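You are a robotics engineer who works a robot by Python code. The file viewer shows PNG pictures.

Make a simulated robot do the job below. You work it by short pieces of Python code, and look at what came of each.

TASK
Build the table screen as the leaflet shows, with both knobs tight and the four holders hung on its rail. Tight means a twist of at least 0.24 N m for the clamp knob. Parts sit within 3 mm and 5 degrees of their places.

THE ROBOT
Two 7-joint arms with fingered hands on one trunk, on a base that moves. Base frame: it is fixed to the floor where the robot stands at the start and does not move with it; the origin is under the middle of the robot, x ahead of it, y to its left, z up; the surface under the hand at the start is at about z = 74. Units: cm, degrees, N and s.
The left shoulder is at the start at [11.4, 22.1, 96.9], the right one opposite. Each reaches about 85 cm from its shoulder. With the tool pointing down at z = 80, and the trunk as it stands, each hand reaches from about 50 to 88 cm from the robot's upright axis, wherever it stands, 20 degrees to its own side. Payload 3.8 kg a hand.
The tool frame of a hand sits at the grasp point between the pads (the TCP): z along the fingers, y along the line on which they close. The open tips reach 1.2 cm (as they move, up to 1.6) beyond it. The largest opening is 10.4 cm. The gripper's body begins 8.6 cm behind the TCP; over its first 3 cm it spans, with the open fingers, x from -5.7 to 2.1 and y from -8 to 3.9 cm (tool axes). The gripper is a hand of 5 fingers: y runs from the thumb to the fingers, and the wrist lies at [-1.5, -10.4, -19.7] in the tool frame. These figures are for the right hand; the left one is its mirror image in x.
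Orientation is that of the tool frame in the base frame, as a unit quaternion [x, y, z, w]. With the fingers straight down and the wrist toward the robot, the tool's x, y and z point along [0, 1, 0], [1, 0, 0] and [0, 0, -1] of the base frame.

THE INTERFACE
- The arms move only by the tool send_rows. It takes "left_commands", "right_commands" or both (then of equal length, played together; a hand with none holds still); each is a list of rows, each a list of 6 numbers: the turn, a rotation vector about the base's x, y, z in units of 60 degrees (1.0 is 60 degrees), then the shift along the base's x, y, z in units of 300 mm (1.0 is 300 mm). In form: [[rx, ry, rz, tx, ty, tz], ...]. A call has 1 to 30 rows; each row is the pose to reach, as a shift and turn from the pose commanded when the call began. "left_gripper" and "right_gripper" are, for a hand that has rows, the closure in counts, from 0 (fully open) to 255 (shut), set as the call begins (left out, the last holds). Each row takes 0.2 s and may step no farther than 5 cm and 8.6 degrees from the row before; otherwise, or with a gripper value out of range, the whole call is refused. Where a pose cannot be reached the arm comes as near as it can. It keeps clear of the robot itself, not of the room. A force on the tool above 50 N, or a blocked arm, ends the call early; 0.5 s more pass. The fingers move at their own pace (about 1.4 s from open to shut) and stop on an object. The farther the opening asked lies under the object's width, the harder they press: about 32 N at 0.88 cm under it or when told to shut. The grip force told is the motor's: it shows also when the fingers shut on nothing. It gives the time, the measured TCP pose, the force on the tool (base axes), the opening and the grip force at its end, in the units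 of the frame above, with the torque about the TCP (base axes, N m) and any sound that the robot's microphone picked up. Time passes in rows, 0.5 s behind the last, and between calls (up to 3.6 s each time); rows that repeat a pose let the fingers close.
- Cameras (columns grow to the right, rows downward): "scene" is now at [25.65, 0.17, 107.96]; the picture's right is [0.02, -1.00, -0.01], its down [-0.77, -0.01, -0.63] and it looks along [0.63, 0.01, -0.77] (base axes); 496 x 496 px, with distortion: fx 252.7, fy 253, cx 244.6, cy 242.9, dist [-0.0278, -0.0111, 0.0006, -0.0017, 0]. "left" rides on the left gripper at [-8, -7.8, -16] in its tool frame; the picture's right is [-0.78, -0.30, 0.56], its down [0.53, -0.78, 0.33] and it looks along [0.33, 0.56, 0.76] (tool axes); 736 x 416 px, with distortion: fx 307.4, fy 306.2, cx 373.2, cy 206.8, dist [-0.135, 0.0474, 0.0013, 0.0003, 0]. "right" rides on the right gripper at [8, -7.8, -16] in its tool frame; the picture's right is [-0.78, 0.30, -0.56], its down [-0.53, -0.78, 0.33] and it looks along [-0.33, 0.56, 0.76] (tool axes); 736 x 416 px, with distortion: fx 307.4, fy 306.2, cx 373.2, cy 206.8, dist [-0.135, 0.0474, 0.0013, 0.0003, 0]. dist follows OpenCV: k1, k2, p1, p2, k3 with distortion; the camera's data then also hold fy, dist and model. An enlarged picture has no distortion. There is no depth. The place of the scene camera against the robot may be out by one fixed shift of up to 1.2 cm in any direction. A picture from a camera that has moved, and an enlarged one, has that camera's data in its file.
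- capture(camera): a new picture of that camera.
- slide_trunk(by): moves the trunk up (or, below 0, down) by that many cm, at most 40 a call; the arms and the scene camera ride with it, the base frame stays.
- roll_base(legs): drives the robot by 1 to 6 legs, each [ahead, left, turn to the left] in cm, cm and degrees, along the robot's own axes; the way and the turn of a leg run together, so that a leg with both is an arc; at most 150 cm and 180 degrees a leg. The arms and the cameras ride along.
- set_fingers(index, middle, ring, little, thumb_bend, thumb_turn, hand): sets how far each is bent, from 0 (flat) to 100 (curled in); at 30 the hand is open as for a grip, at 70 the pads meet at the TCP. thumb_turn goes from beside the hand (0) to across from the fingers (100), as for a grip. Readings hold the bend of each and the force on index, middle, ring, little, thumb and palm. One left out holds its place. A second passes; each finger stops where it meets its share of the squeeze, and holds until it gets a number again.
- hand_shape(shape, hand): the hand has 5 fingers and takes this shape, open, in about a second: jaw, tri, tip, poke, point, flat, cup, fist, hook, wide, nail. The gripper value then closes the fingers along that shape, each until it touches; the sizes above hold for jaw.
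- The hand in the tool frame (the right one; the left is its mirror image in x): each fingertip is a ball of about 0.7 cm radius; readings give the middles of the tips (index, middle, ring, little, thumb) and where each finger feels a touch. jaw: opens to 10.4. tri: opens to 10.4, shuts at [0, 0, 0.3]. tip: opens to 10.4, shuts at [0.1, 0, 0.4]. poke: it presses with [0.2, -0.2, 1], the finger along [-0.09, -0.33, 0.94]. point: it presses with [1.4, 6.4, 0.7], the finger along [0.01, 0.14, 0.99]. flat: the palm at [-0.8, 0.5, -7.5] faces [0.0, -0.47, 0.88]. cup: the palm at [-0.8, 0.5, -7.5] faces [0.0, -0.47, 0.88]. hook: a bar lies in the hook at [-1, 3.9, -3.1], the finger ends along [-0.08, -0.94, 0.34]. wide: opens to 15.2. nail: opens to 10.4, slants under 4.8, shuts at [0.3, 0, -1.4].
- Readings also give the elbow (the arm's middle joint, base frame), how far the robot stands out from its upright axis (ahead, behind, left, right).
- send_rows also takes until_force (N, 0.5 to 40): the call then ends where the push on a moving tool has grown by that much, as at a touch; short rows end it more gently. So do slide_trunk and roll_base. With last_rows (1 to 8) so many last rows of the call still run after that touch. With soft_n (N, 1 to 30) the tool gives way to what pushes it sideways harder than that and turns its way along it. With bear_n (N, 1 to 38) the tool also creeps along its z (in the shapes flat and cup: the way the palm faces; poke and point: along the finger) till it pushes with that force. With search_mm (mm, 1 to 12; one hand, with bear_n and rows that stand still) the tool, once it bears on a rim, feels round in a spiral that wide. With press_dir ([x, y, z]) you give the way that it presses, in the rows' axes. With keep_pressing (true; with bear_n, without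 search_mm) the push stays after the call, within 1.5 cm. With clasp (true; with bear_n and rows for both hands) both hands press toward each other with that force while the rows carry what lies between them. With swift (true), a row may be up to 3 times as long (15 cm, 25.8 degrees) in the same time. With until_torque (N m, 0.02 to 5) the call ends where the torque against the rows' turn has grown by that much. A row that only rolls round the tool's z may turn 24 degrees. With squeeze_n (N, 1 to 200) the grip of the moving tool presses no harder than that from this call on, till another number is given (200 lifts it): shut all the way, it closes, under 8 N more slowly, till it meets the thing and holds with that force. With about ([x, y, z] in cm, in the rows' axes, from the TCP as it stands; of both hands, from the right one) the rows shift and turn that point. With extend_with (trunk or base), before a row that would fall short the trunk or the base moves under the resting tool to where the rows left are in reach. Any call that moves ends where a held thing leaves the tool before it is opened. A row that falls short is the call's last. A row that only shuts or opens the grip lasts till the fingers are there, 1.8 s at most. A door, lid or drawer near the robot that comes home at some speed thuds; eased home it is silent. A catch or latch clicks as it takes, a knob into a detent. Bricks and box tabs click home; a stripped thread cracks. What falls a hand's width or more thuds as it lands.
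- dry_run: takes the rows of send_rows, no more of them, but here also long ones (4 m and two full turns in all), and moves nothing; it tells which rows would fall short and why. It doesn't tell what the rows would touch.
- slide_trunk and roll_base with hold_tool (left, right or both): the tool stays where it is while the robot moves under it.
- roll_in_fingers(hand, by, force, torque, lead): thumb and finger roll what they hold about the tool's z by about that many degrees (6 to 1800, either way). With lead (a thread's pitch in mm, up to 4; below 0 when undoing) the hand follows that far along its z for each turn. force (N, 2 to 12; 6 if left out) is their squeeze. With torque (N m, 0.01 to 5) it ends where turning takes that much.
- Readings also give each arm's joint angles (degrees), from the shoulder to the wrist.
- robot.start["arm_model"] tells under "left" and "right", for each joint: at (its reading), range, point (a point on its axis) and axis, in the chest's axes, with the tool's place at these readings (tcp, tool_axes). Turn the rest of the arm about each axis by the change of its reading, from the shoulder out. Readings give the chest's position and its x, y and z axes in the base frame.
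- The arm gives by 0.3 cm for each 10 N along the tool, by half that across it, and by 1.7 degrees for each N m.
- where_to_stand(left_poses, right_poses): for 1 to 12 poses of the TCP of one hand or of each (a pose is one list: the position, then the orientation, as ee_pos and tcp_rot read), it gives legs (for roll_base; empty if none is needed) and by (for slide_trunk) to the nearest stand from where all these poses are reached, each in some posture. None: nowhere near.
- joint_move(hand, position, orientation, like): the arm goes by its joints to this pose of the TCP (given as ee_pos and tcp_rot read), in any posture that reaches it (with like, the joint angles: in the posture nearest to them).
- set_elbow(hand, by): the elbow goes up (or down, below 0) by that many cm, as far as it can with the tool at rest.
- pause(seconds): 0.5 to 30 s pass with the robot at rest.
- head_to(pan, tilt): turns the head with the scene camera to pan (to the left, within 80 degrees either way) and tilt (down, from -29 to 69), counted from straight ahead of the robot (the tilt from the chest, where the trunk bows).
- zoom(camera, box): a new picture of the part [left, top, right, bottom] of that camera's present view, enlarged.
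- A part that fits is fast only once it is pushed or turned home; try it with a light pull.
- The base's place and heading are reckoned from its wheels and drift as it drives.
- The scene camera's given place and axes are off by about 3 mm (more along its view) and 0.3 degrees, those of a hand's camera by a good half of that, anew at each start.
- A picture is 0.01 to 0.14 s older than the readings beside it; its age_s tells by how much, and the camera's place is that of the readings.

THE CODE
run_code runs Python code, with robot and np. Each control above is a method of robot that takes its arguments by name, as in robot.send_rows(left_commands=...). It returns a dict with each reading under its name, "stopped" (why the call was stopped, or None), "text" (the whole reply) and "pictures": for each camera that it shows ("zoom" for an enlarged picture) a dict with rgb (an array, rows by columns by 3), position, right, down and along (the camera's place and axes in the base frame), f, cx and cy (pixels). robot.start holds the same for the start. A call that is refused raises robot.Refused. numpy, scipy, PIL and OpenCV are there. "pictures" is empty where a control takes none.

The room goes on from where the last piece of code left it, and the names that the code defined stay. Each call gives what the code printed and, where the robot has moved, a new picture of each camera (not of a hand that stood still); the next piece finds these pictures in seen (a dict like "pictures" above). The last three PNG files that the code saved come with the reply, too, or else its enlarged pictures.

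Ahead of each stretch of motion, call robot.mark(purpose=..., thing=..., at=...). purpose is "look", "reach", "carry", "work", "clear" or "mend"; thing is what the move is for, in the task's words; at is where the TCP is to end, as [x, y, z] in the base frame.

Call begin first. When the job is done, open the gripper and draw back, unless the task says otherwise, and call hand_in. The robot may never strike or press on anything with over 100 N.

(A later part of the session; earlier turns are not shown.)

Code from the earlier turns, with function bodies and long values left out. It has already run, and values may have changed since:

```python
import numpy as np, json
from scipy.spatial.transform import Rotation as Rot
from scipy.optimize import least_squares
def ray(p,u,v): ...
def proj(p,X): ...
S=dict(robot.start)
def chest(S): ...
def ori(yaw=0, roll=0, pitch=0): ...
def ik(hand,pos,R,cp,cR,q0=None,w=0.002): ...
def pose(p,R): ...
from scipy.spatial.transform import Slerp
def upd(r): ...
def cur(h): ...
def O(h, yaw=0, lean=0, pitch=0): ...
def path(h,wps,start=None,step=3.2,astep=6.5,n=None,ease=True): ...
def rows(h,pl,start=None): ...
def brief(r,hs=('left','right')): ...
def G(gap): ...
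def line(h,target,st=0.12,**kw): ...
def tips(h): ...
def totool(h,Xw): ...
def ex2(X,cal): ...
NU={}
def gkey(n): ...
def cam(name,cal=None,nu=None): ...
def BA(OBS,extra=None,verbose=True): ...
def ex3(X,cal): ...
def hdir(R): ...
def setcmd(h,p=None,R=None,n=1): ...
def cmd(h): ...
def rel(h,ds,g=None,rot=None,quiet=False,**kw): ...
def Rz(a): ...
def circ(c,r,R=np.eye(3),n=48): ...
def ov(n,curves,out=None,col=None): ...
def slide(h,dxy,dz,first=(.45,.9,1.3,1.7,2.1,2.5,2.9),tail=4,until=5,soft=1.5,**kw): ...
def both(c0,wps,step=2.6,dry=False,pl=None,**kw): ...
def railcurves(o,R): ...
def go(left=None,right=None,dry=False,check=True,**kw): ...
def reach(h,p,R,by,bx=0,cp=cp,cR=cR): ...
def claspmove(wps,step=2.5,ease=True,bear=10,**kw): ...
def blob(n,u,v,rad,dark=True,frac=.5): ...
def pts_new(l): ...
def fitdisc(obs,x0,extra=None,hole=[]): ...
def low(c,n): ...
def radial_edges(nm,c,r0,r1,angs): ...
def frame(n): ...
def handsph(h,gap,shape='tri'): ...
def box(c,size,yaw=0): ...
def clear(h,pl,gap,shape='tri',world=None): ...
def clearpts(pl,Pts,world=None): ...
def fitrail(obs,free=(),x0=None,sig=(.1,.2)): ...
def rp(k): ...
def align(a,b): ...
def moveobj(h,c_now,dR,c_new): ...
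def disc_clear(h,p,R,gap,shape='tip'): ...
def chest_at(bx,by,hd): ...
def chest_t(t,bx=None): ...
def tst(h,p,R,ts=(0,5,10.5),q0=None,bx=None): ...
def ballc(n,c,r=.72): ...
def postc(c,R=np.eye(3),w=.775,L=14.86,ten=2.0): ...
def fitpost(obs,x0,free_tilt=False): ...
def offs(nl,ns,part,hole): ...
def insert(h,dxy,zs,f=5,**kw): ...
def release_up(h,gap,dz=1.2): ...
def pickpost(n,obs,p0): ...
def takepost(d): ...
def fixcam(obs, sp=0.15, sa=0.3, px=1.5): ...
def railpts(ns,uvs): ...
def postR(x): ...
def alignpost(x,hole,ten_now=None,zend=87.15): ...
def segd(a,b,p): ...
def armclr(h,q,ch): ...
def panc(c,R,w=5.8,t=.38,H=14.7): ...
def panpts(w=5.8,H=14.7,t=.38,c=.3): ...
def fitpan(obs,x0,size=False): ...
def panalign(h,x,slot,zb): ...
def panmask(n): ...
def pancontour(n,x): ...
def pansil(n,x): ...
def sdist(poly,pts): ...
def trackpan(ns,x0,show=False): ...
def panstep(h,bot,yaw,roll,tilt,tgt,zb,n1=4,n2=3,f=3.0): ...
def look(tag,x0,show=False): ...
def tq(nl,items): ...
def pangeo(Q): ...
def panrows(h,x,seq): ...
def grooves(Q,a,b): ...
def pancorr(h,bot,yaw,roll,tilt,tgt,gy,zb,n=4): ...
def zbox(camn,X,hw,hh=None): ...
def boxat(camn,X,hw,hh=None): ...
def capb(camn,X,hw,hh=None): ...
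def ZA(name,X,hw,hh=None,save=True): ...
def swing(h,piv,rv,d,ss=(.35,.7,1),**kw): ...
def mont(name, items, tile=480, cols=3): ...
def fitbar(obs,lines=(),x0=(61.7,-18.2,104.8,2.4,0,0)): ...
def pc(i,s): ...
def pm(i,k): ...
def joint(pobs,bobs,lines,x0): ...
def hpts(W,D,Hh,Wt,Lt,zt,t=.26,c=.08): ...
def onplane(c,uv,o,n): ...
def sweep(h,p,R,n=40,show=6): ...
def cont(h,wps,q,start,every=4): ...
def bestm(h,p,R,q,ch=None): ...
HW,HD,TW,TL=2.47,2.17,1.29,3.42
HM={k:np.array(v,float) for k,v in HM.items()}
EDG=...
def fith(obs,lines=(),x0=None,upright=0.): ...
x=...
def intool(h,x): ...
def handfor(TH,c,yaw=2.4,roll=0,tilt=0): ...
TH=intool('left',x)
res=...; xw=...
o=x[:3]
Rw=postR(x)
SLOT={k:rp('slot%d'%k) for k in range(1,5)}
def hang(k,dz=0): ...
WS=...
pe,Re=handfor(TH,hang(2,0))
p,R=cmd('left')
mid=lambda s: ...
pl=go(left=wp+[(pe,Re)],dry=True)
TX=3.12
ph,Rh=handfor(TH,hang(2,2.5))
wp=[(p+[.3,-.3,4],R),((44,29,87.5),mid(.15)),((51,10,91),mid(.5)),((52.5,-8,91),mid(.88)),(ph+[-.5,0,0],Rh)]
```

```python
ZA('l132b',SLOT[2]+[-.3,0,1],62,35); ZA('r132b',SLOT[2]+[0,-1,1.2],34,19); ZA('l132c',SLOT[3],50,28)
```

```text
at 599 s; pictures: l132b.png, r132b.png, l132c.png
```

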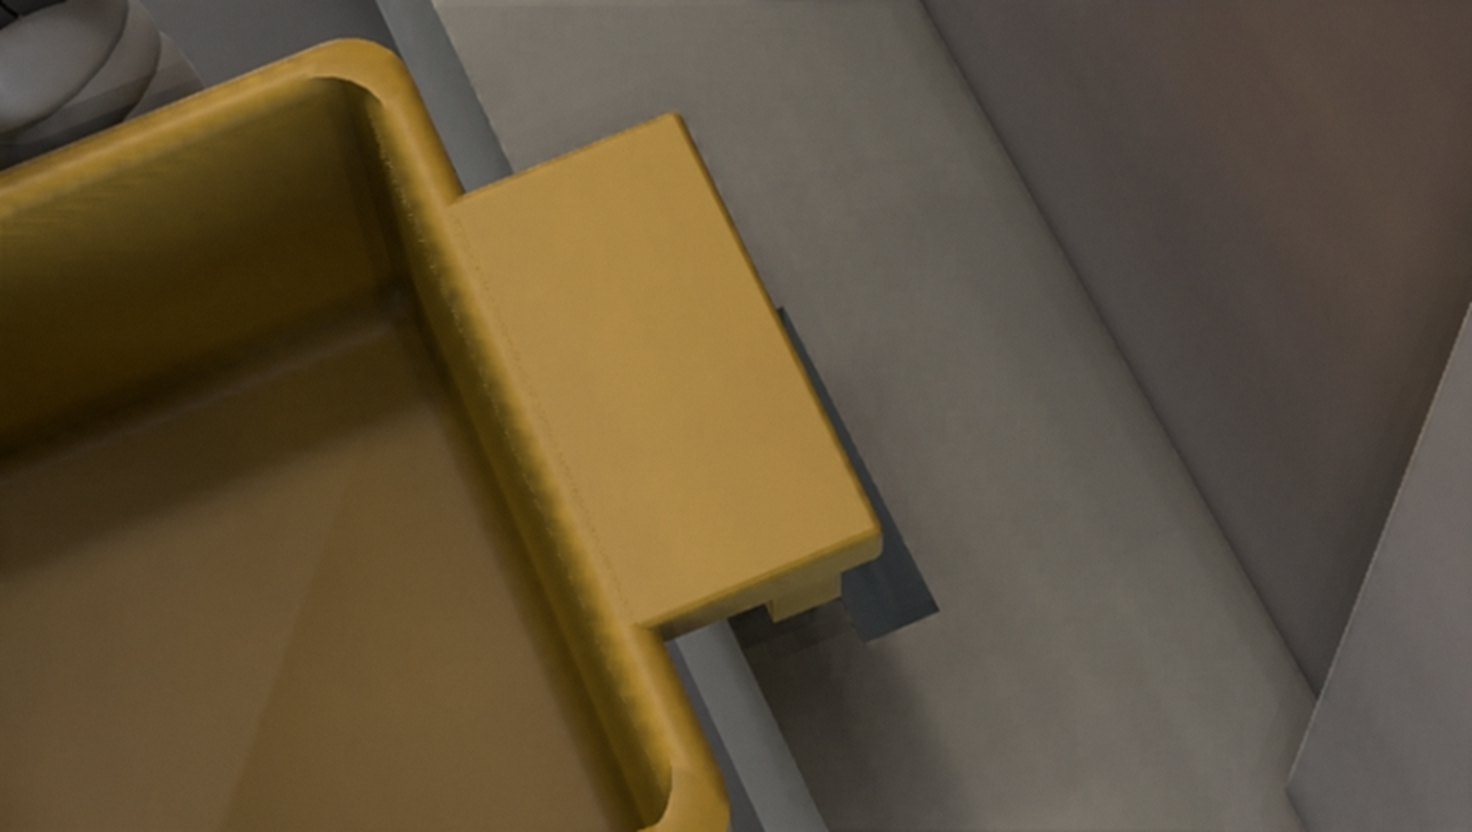

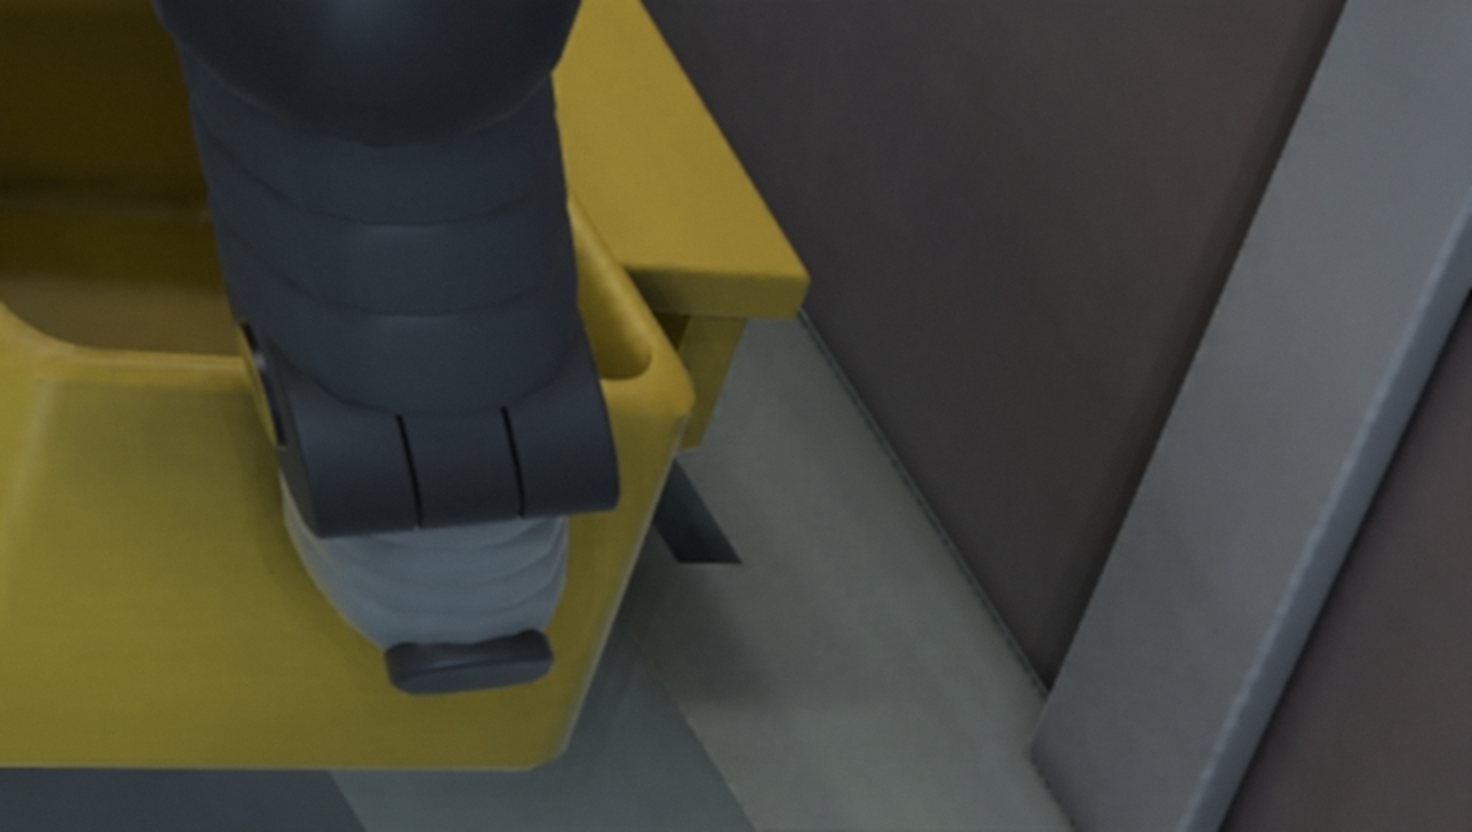

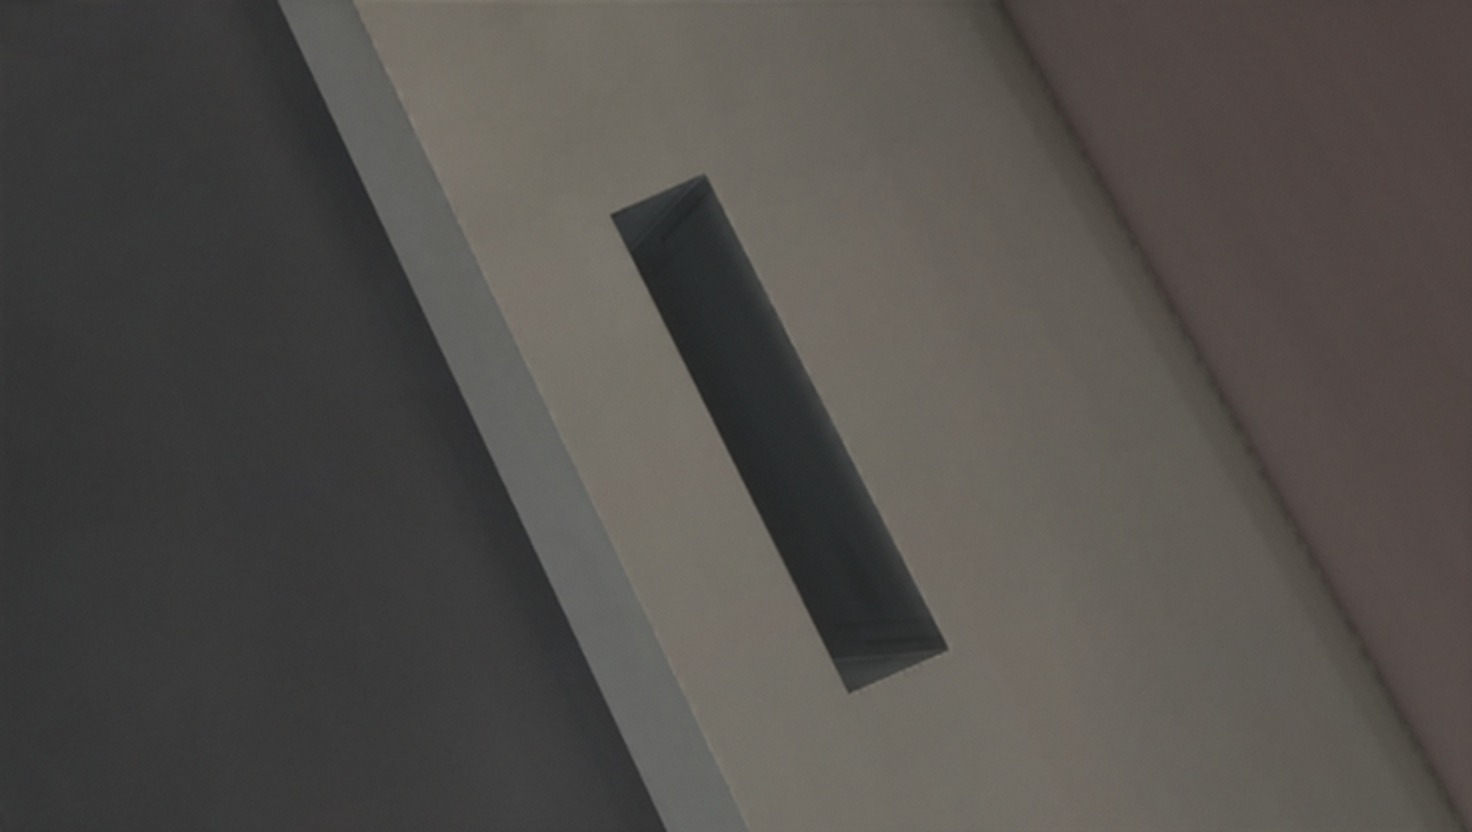

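```python
DIM=dict(sl=1.03,sw=.22,gf=2.93,gb=3.32,gw=.97,gz=1.87,rf=.89)
def jh(st,ho,x0,k,free=(),pri=.02,up=.0,verbose=True):
    keys=list(dict.fromkeys(gkey(o[0]) for o in list(st)+list(ho))); nf=len(free)
    def res(x):
        D=dict(DIM); D.update(zip(free,x[6:6+nf])); nu=dict(NU)
        for i,kk in enumerate(keys): nu[kk]=x[6+nf+6*i:12+nf+6*i]
        C={}
        def cm(n):
            if n not in C: C[n]=cam(n,nu=nu)
            return C[n]
        def e(n,X,uv): c=cm(n); return list((proj(c,[X])[0]-np.array(uv))/c['f']*((X-c['position'])@c['along']))
        def el(n,A,B,uv): o_,d=ray(cm(n),*uv); nn=np.cross(d,B-A); return [(A-o_)@nn/np.linalg.norm(nn)]
        R=postR(x); o=[]; Rr=Rz(2.4)
        for n,key,uv in st:
            if key=='edge': o+=el(n,SLOT[1]+Rr@[-D['rf'],0,0],SLOT[4]+Rr@[-D['rf'],0,0],uv)
            elif key=='edgeb': o+=el(n,SLOT[1]+Rr@[-D['rf'],0,-3.97],SLOT[4]+Rr@[-D['rf'],0,-3.97],uv)
            elif isinstance(key,str): o+=e(n,SLOT[int(key[0])]+Rr@[D['sw']*(1 if key[1]=='B' else -1),D['sl']*(1 if key[2]=='L' else -1),0],uv)
            else: o+=e(n,np.array(key),uv)
        for n,key,uv in ho:
            if isinstance(key,str) and key[0]=='g': o+=e(n,x[:3]+R@[D['gb'] if key[1]=='B' else D['gf'],D['gw']*(1 if key[2]=='L' else -1),-D['gz']],uv)
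            elif isinstance(key,str) and key in HM: o+=e(n,x[:3]+R@HM[key],uv)
            else:
                a,b=EDG[key] if isinstance(key,str) else key; o+=el(n,x[:3]+R@np.array(a),x[:3]+R@np.array(b),uv)
        pr=np.ravel([np.r_[x[6+nf+6*i:9+nf+6*i]/.15,x[9+nf+6*i:12+nf+6*i]/.3] for i in range(len(keys))])*pri
        return np.r_[o,pr,up*x[4:6]]
    s=least_squares(res,np.r_[x0,[DIM[f] for f in free],np.zeros(6*len(keys))]); x=s.x; R=postR(x); D=dict(DIM); D.update(zip(free,x[6:6+nf]))
    cov=np.linalg.inv(s.jac.T@s.jac)*.015**2
    print('holder',x[:6].round(2),'sd',np.sqrt(np.diag(cov))[:6].round(2),{f:round(D[f],3) for f in free})
    if verbose: print('res',s.fun[:-6*len(keys)-2].round(2)); print('nudges',x[6+nf:].reshape(-1,6).round(2))
    tb=x[:3]+R@[(D['gf']+D['gb'])/2,0,-D['gz']]; print('tongue bottom - slot (rail axes)',(Rz(-2.4)@(tb-SLOT[k])).round(3))
    return x[:6],tb,D
def wall(side,Hh): return {'R':([-1,-HW,-Hh],[1,-HW,-Hh]),'L':([-1,HW,-Hh],[1,HW,-Hh]),'F':([-HD,1,-Hh],[-HD,-1,-Hh])}[side]
st=[('l132c','3FL',(611,214)),('l132c','3BL',(706,174)),('l132c','3BR',(948,650)),('l132c','3FR',(849,694)),('l132c','edge',(356,0)),('l132c','edge',(749,831)),('l132b','2BL',(782,306)),('l132b','2BR',(939,610)),('l132b','2FR',(866,643)),('l132b','edge',(436,0)),('l132b','edge',(828,831)),('l132','1FR',(632,85)),('l132','1BR',(661,72)),
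 ('r132b','2BR',(743,563)),('r132b','2FR',(678,562)),('r132b','edge',(757,831)),('r132','3FL',(1056,792)),('r132','3BL',(1084,791)),('r132','edgeb',(848,831))]
ho=[('l132b','tTL',(678,110)),('l132b','tTR',(882,529)),('l132b','tBL',(464,194)),('l132b','uTR',(882,554)),('l132b','gFR',(773,621)),('l132b','gBR',(841,597)),('r132b','tTR',(810,277)),('r132b','uTR',(798,318)),('r132b','gBR',(700,447)),('r132','tTL',(876,271)),
 ('l132b','oL',(0,173)),('l132b','oL',(300,51)),('l132','iR',(520,662)),('l132','iR',(725,578)),('r132b',wall('R',3.43),(0,767)),('r132b',wall('R',3.43),(530,769)),('r132',wall('F',3.43),(380,385)),('r132',wall('F',3.43),(515,615))]
xh,tb,D=jh(st,ho,np.r_[hang(2,2.5),2.4,0,0],2,free=('sl','sw','gf','gb','gw','gz','rf'))
```

```text
holder [ 55.58 -14.9   89.63   1.64   0.4    0.74] sd [0.01 0.02 0.03 0.21 0.34 0.4 ] {'sl': np.float64(1.032), 'sw': np.float64(0.233), 'gf': np.float64(2.927), 'gb': np.float64(3.33), 'gw': np.float64(1.003), 'gz': np.float64(1.859), 'rf': np.float64(0.9)}
res [ 0.01  0.01 -0.    0.01 -0.01 -0.01 -0.   -0.02  0.01 -0.    0.02  0.01
  0.01  0.    0.   -0.01  0.02 -0.01 -0.01  0.01  0.01  0.02 -0.    0.
  0.01  0.   -0.01 -0.03 -0.01 -0.02 -0.02 -0.02 -0.01 -0.02  0.01  0.01
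 -0.01 -0.01  0.    0.    0.    0.01 -0.   -0.01  0.03 -0.02 -0.   -0.
 -0.   -0.    0.02 -0.01 -0.03 -0.02 -0.    0.    0.01  0.04  0.03  0.02]
nudges [[-0.08  0.29  0.1  -0.4   0.21  0.05]
 [-0.15  0.01  0.09  0.04 -0.33  0.25]]
tongue bottom - slot (rail axes) [-0.567 -0.008  1.061]
at 599 s; pictures: none, as the robot has not moved
```

```python
DIM.update(sl=1.032,sw=.233,gf=2.927,gb=3.33,gw=1.0,gz=1.86,rf=.9); TX=3.128
def hmove(xh,tb,k,seq,ang=(2.4,0,0),frac=None,**kw):
    # seq: tongue-bottom offsets from the slot (rail axes); the turn is spread by frac
    rv=np.degrees(Rot.from_matrix(postR([0,0,0,*ang])@postR(xh).T).as_rotvec()); p,R=cur('left'); ds=[]; rs=[]
    frac=frac or [min(1,(i+1)/2) for i in range(len(seq))]
    for s,f in zip(seq,frac):
        dR=Rot.from_rotvec(np.radians(rv*f)).as_matrix()
        ds.append(SLOT[k]+Rz(2.4)@np.array(s,float)+dR@(p-tb)-p); rs.append(rv*f)
    print('rows',np.round(ds,2).tolist(),'rot',rv.round(2)); return rel('left',ds,rot=rs,**kw)
r=hmove(xh,tb,2,[(-.35,0,.85),(-.1,0,.5),(-.02,0,.22)])
print(S['left_joint angles'])
ZA('l133b',SLOT[2]+[-.3,0,.6],62,35); ZA('r133b',SLOT[2]+[0,-1,.8],34,19); ZA('l133c',SLOT[3],50,28)
```

```text
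rows [[0.21, 0.0, -0.23], [0.45, -0.0, -0.6], [0.53, 0.0, -0.88]] rot [-0.4  -0.75  0.76]
t 600.5 stopped: None
  left [56.39, -14.7, 88.12] F [-0.9, -0.2, -0.5] M [0.01, 0.0, 0.01] gap 4.3 gf 9.3 ff [7.5, 0.0, 0.1, 0.1, 7.5, 0.0]
   > left_touch: [[0.06, 2.46, 0.43], -, -, -, [0.09, -2.72, 0.29]]
   > left joints allow a turn about the tool's z of: [360.0, -10.0]
[83.6, 16.0, -86.0, 86.6, 43.4, -113.4, 162.0]
at 600 s; pictures: scene, left, l133b.png, r133b.png, l133c.png
```

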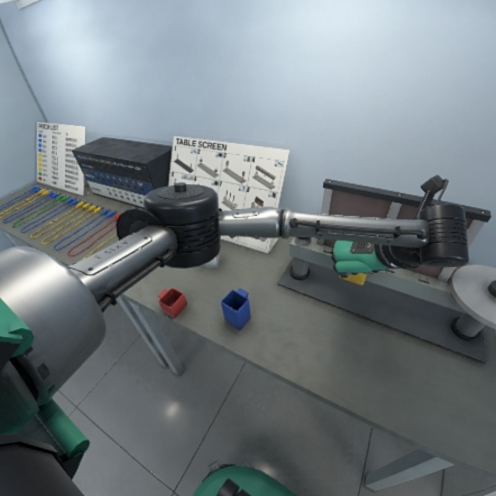

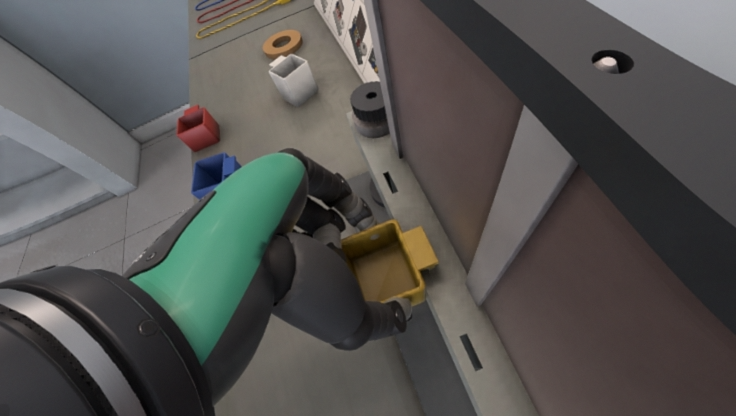

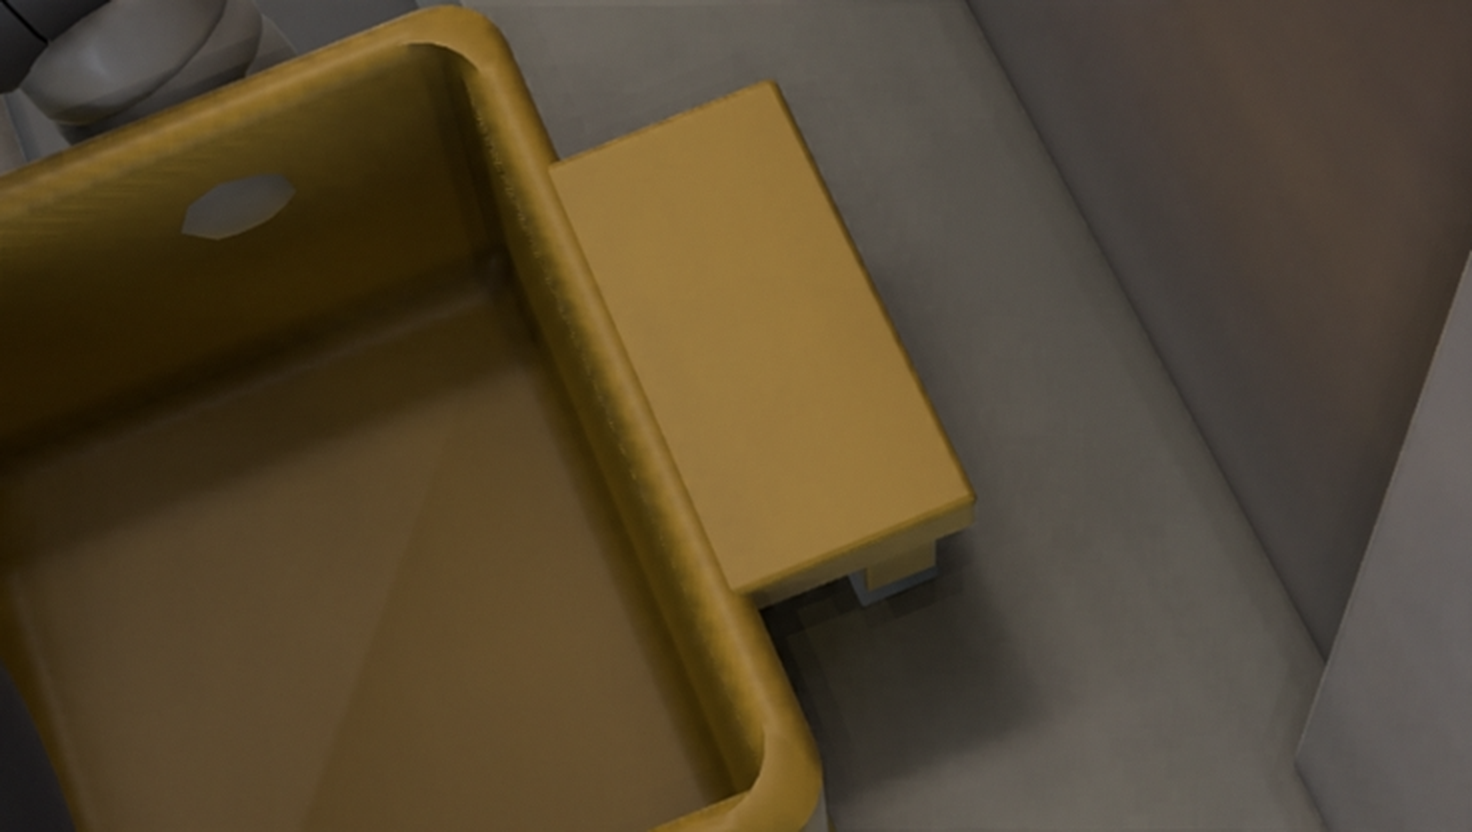

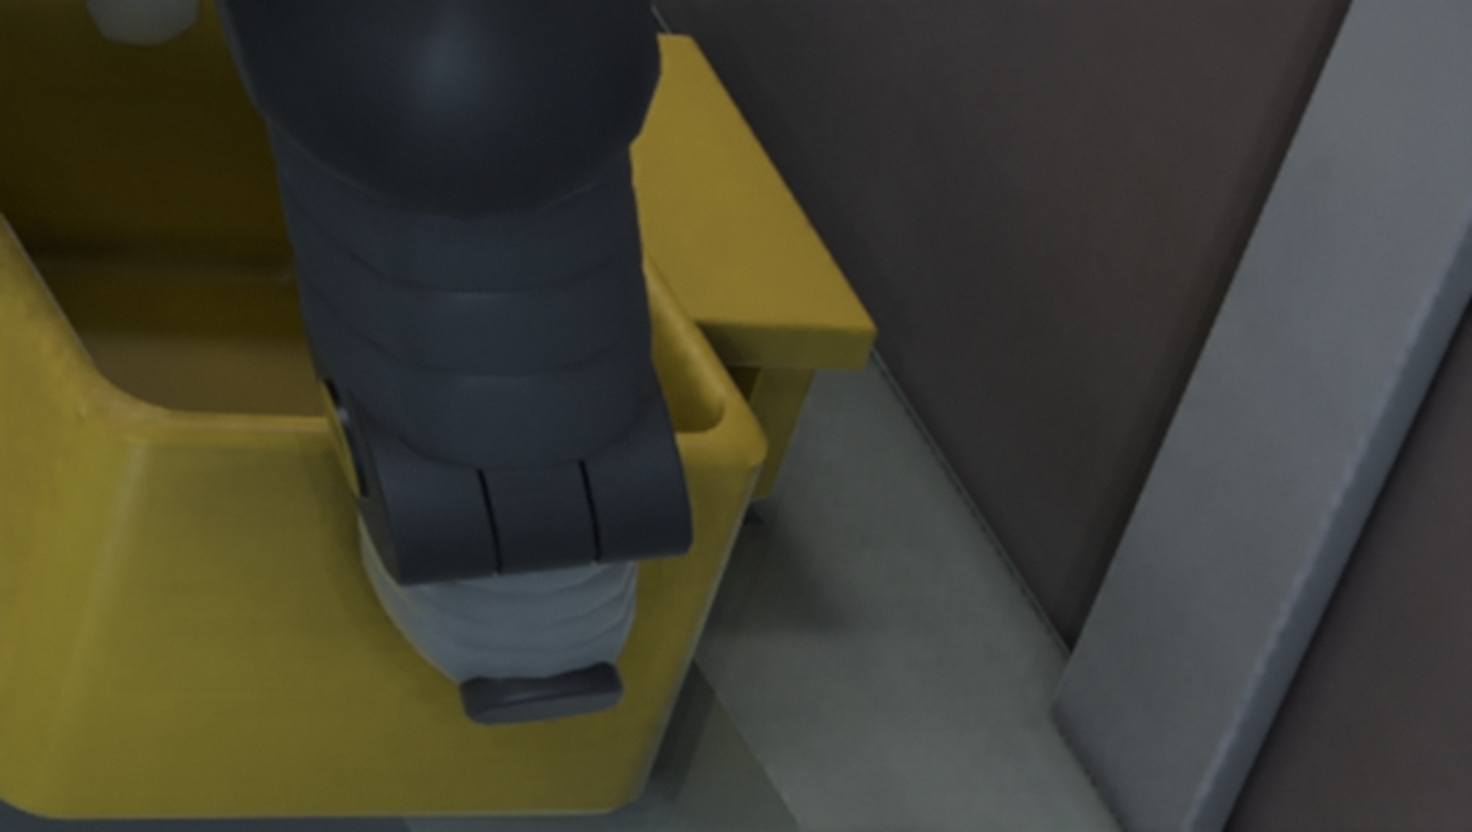

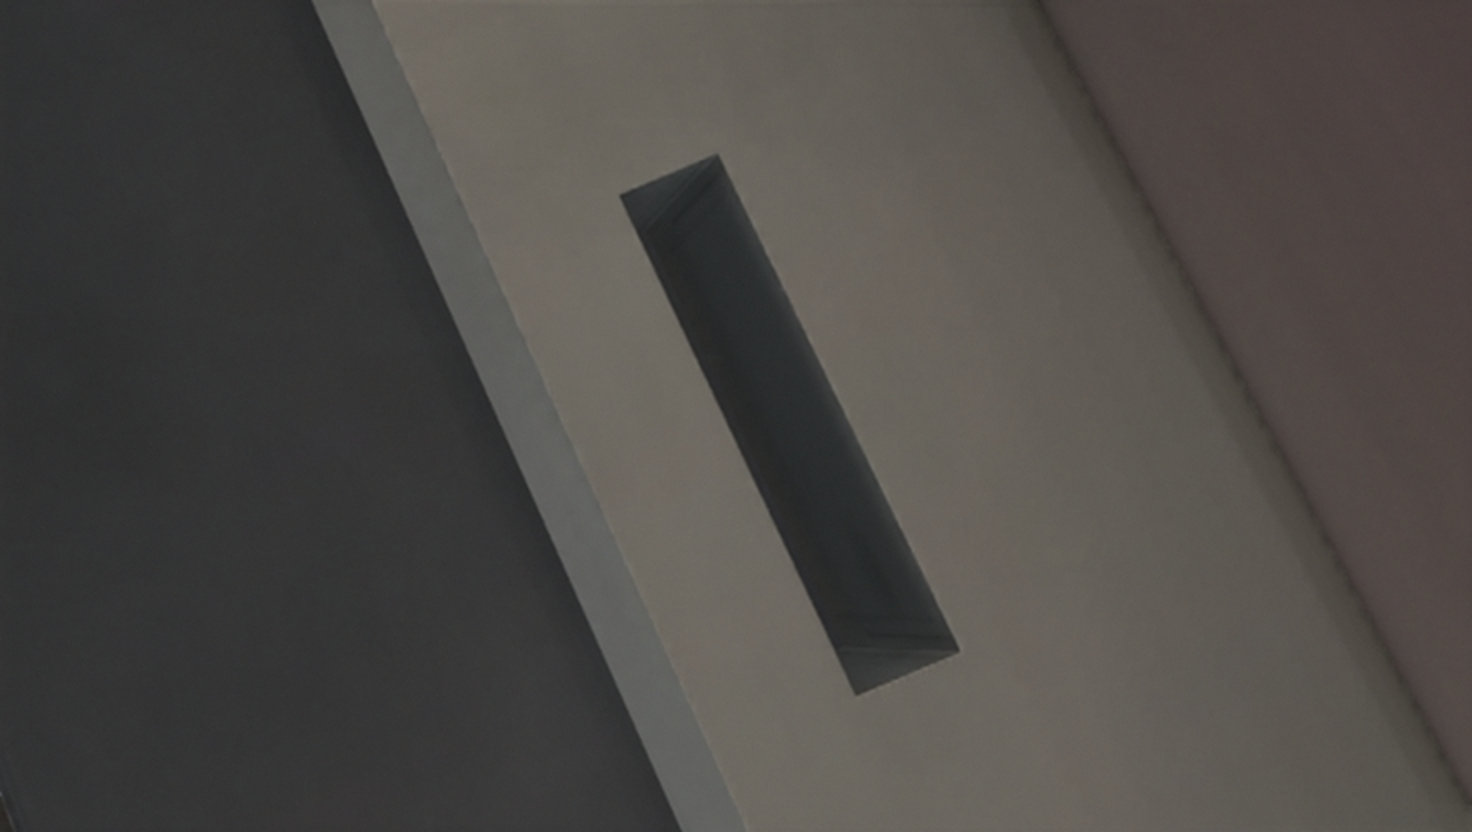

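```python
st=[('l133c','3FL',(620,195)),('l133c','3BL',(717,154)),('l133c','3BR',(960,651)),('l133c','3FR',(857,695)),('l133c','edge',(373,0)),('l133c','edge',(749,831)),('l133b','2BR',(940,574)),('l133b','2FR',(864,605)),('l133b','edge',(460,0)),
 ('r133b','2BR',(766,523)),('r133b','edge',(802,831)),('r132','3FL',(1056,792)),('r132','3BL',(1084,791)),('r132','edgeb',(848,831))]
ho=[('l133b','tTL',(774,79)),('l133b','tTR',(976,497)),('l133b','tBL',(558,161)),('l133b','uTR',(973,524)),('l133b','gFR',(869,591)),('l133b','gBR',(935,566)),('r133b','tTR',(877,331)),('r133b','uTR',(864,369)),('r133b','gBR',(768,497)),('r133b','tTL',(690,36)),
 ('l133b','oL',(0,177)),('l133b','oL',(400,17)),('l133b','iR',(655,829)),('r133b',wall('R',3.43),(60,817)),('r133b',wall('R',3.43),(600,811))]
print(gkey('r132')==gkey('r133b'))
xh,tb,D=jh(st,ho,np.r_[hang(2,1.7),2.4,0,0],2); print(S['left_fingertips'][0],S['left_fingertips'][4])
```

```text
False
holder [ 56.15 -14.89  88.82   1.91  -0.22   0.82] sd [0.01 0.02 0.03 0.24 0.32 0.37] {}
res [ 0.01  0.01  0.    0.01 -0.01 -0.01 -0.   -0.02  0.01  0.    0.01  0.01
  0.01  0.01  0.01 -0.02 -0.01 -0.02 -0.01  0.01  0.   -0.   -0.01 -0.01
 -0.01  0.01  0.01  0.    0.    0.02 -0.01 -0.01  0.01 -0.01 -0.    0.01
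 -0.02 -0.02  0.01 -0.01 -0.01  0.02 -0.02 -0.02 -0.01 -0.01  0.01  0.05]
nudges [[-0.15  0.22  0.11  0.03  0.19  0.05]
 [-0.08 -0.11  0.14  0.1  -0.16  0.42]
 [-0.07  0.11 -0.03  0.17 -0.06  0.07]]
tongue bottom - slot (rail axes) [-0.005 -0.03   0.238]
[-0.05, 2.58, 0.29] [0.08, -2.92, 0.34]
at 600 s; pictures: none, as the robot has not moved
```

```python
r=hmove(xh,tb,2,[(0,0,.14),(0,0,0),(0,0,-.18),(0,0,-.45),(0,0,-.85),(0,0,-1.25),(0,0,-1.5)],until_force=2.6)
print(S['left_fingertips'][0],S['left_fingertips'][4])
ZA('l134b',SLOT[2]+[-.3,0,.3],62,35); ZA('r134b',SLOT[2]+[-1,-1,.3],50,28)
```

```text
rows [[-0.01, 0.02, -0.12], [-0.01, 0.0, -0.28], [-0.01, 0.0, -0.46], [-0.01, 0.0, -0.73], [-0.01, 0.0, -1.13], [-0.01, 0.0, -1.53], [-0.01, 0.0, -1.78]] rot [ 0.23 -0.82  0.49]
t 602.7 stopped: stopped in row 7 (left hand): the force on the tool changed by as much as was asked; the commanded pose now lies on the row's line, as far along as the tool got
  left [56.17, -14.89, 86.49] F [0.5, 0.1, 1.2] M [-0.01, 0.01, 0.0] gap 3.7 gf 8.8 ff [8.3, 0.1, 0.0, 0.0, 8.0, 0.0]
   > left_touch: [[0.07, 2.44, 0.33], -, -, -, [0.01, -2.55, 0.29]]
   > left joints allow a turn about the tool's z of: [360.0, -10.0]
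   > stopped in row 7 (left hand): the force on the tool changed by as much as was asked; the commanded pose now lies on the row's line, as far along as the tool got
[-0.02, 2.43, 0.41] [0.01, -2.94, 0.31]
at 603 s; pictures: scene, left, l134b.png, r134b.png
```

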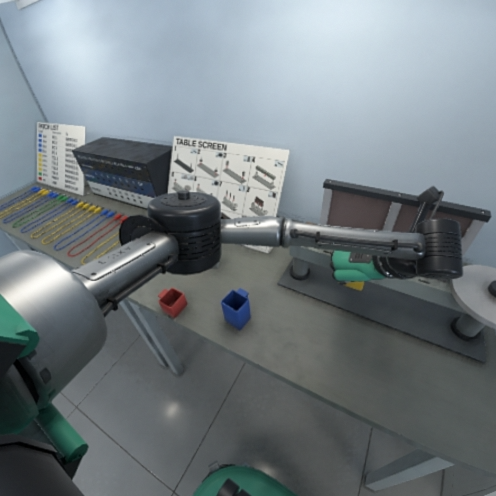

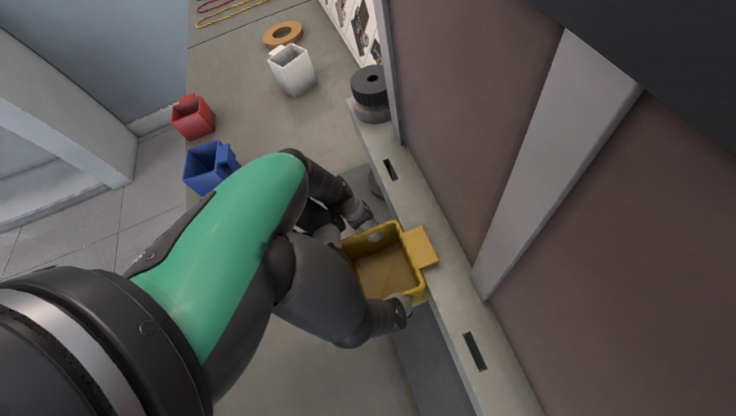

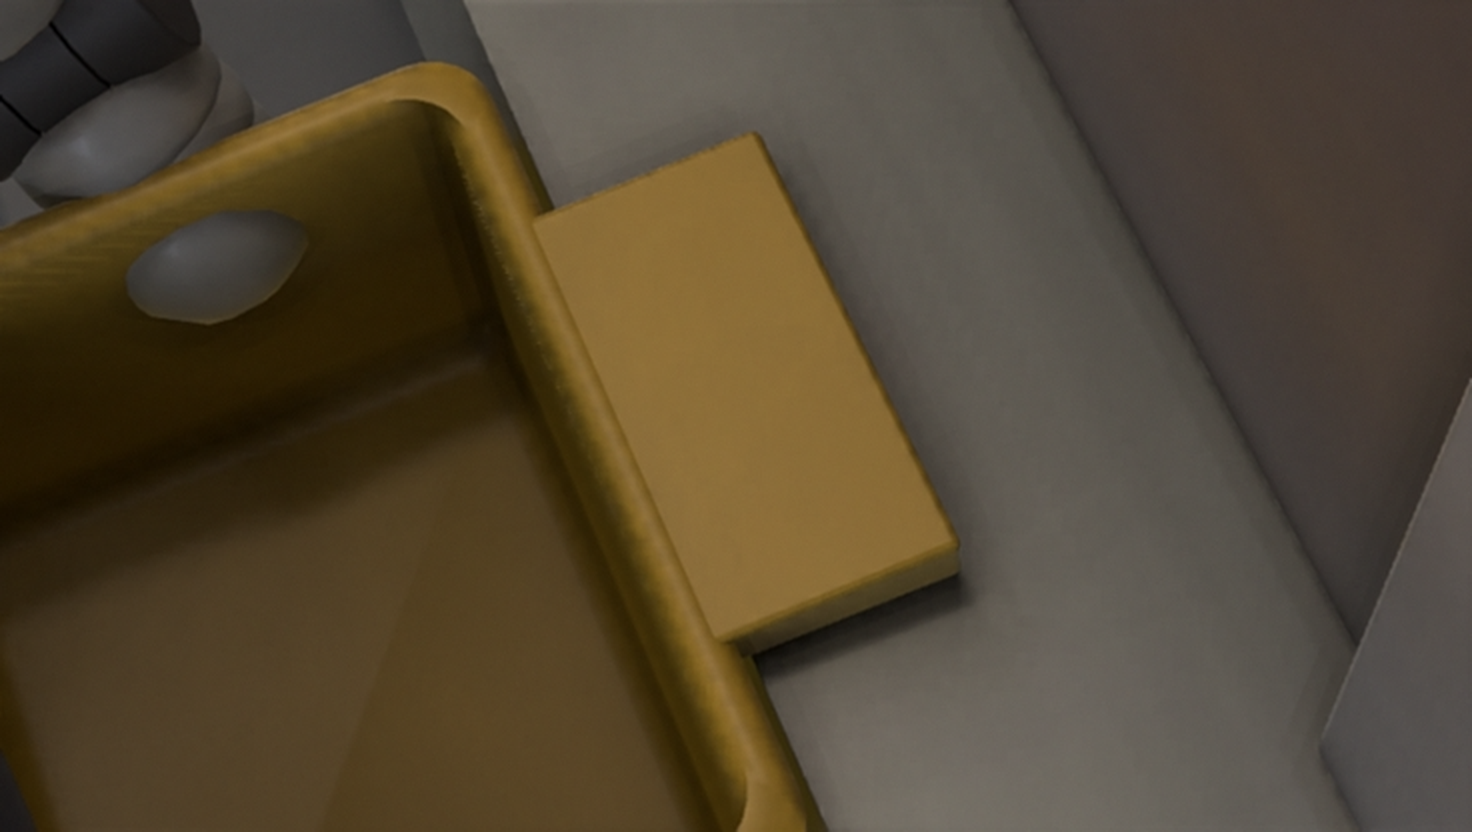

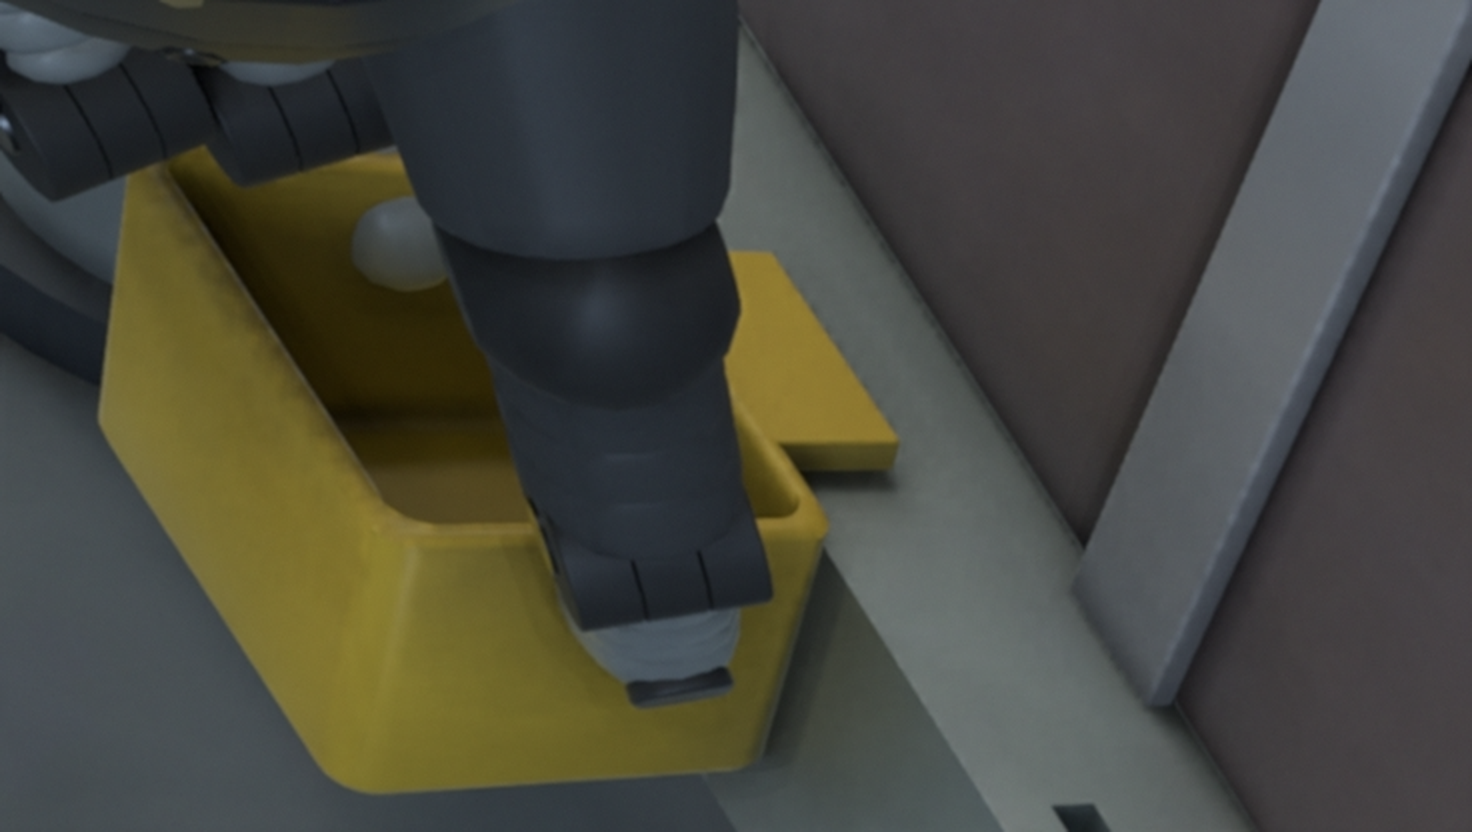

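```python
robot.mark(purpose='clear',thing='yellow holder',at=[55,-14,92])
r=rel('left',[[0,0,0]],g=G(6.2))
print(S['left_fingertips'][0],S['left_fingertips'][4])
ZA('l135b',SLOT[2]+[-1.5,0,.3],100,56); ZA('r135b',SLOT[2]+[-1,-1,.3],50,28)
```

```text
t 604.2 stopped: None
  left [56.17, -14.9, 86.44] F [1.3, -0.5, 0.6] M [0.02, -0.03, 0.0] gap 6.31 gf 0.1 ff [0.0, 0.1, 0.1, 0.1, 0.1, 0.0]
   > left_mean force: [-0.11, -0.04, 0.48]
   > right_mean force: [-0.22, -0.14, -0.23]
   > left joints allow a turn about the tool's z of: [360.0, -10.0]
[0.02, 3.76, 0.41] [0.01, -3.92, 0.3]
at 604 s; pictures: scene, left, l135b.png, r135b.png
```

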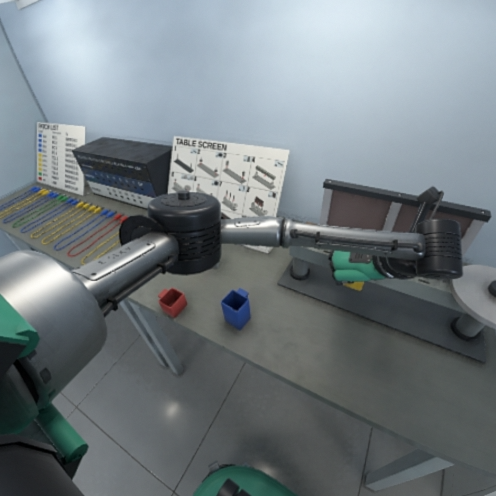

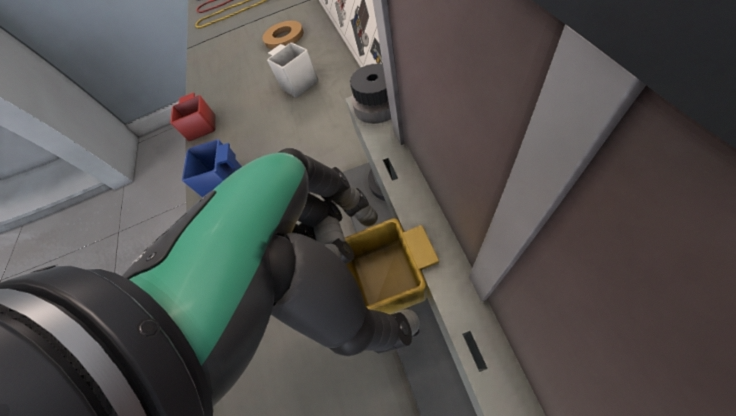

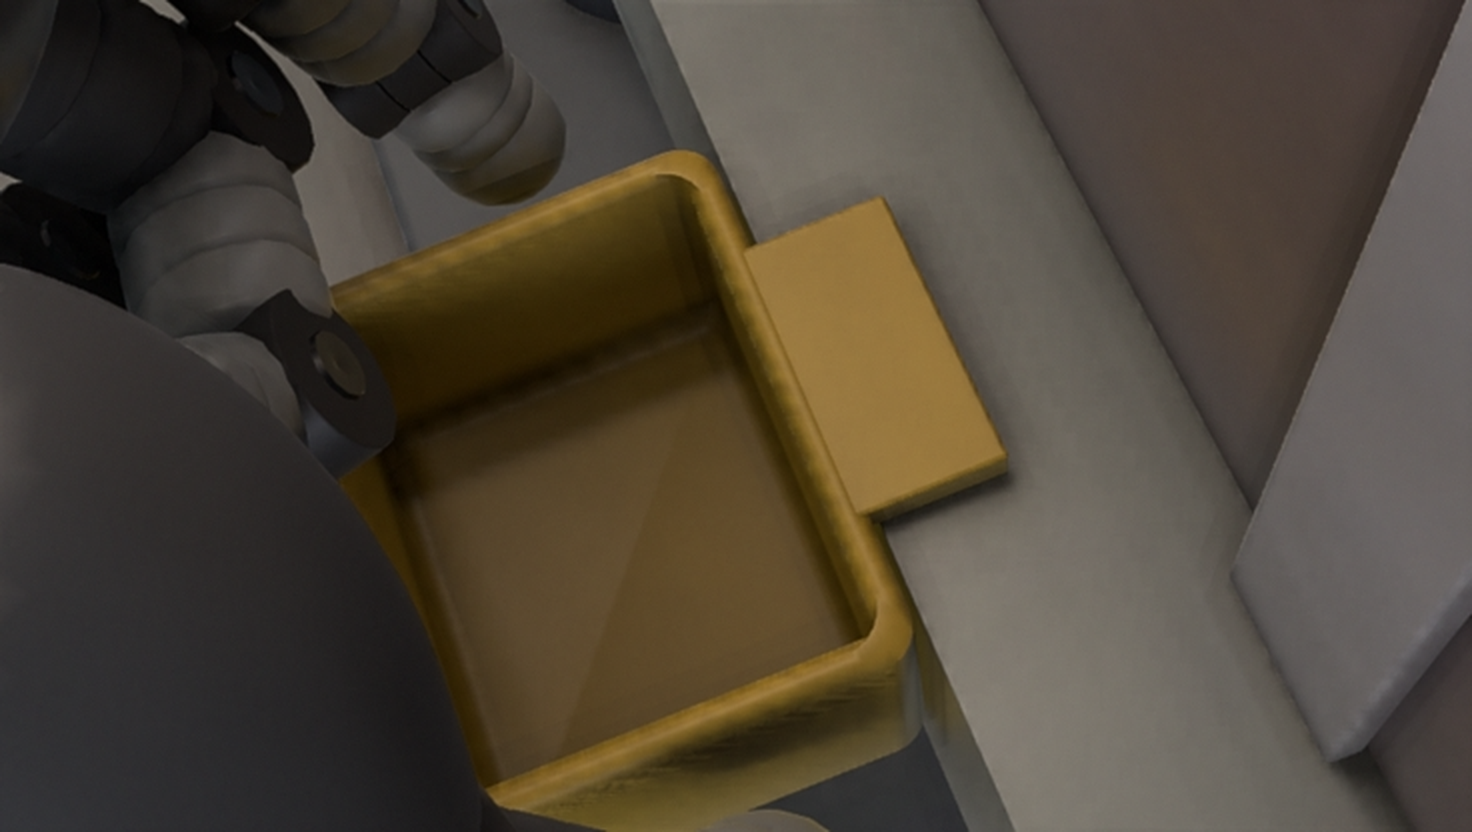

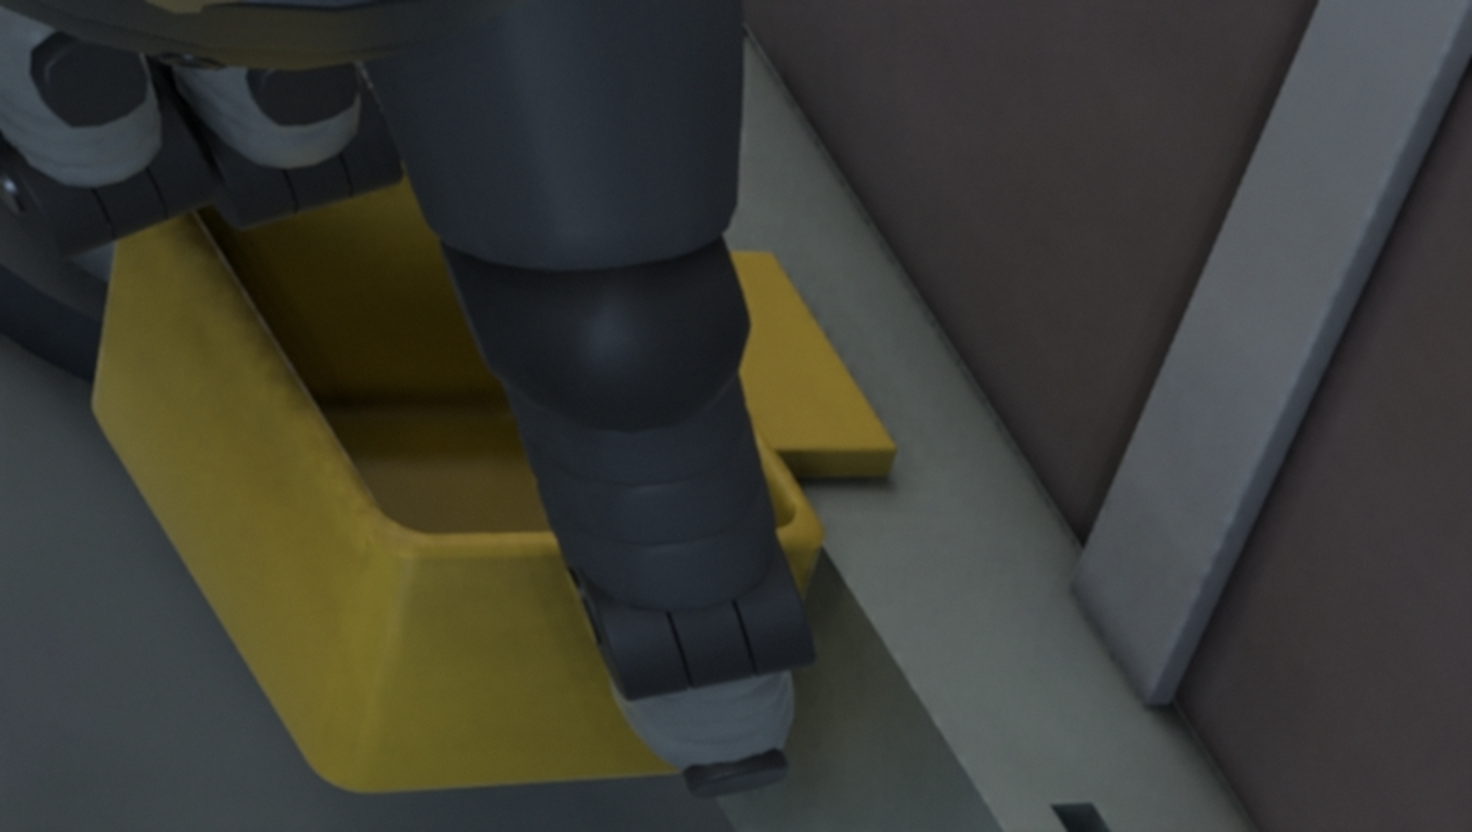

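```python
Rw_=O('left',29.8,-15,-4); pw=np.array([52.09,22.87,79.37])+Rz(119.8)@[.1,0,0]
WS['y']=box(hang(2)+[0,0,-1.7],[4.4,5,3.5],2.4)
p,R=cmd('left'); mid=lambda s:Slerp([0,1],Rot.from_matrix([R,Rw_]))(s).as_matrix()
wp=[(p+[-.2,0,2.4],R),((52.5,-11,92),mid(.12)),((50,5,92),mid(.6)),(pw+[-.3,-1.5,7],mid(.97)),(pw+[0,0,2.8],Rw_)]
pl=go(left=wp,dry=True); print(clear('left',pl['left'],6.2,'tip',WS))
robot.mark(purpose='reach',thing='white holder',at=list(pw))
r=go(left=wp,lg=G(6.6))
print(tips('left')[[0,4]].round(2))
ZA('l136',[52.1,22.87,79],130,73); ZA('s136',[52.1,22.87,79],24); ZA('s136y',hang(2),34)
```

```text
17 ['every row is in reach']
{'screen': (3.7, 8), 'rail': (1.5, 8), 'w': (1.4, 8), 'y': (0.7, 8)}
t 608.1 stopped: None
  left [52.18, 23.01, 82.01] F [-0.1, -0.5, 0.6] M [0.04, -0.01, 0.04] gap 6.63 gf 0.0 ff [0.0, 0.0, 0.1, 0.1, 0.0, 0.0]
   > left joints allow a turn about the tool's z of: [120.0, -110.0]
  err left [ 0.14   0.053 -0.16 ] 0.25 q [92.0, 69.6, -103.1, 95.9, 47.8, -68.0, 64.9]
[[55.45 25.17 81.31]
 [48.59 20.98 82.04]]
at 608 s; pictures: scene, left, l136.png, s136.png, s136y.png
```

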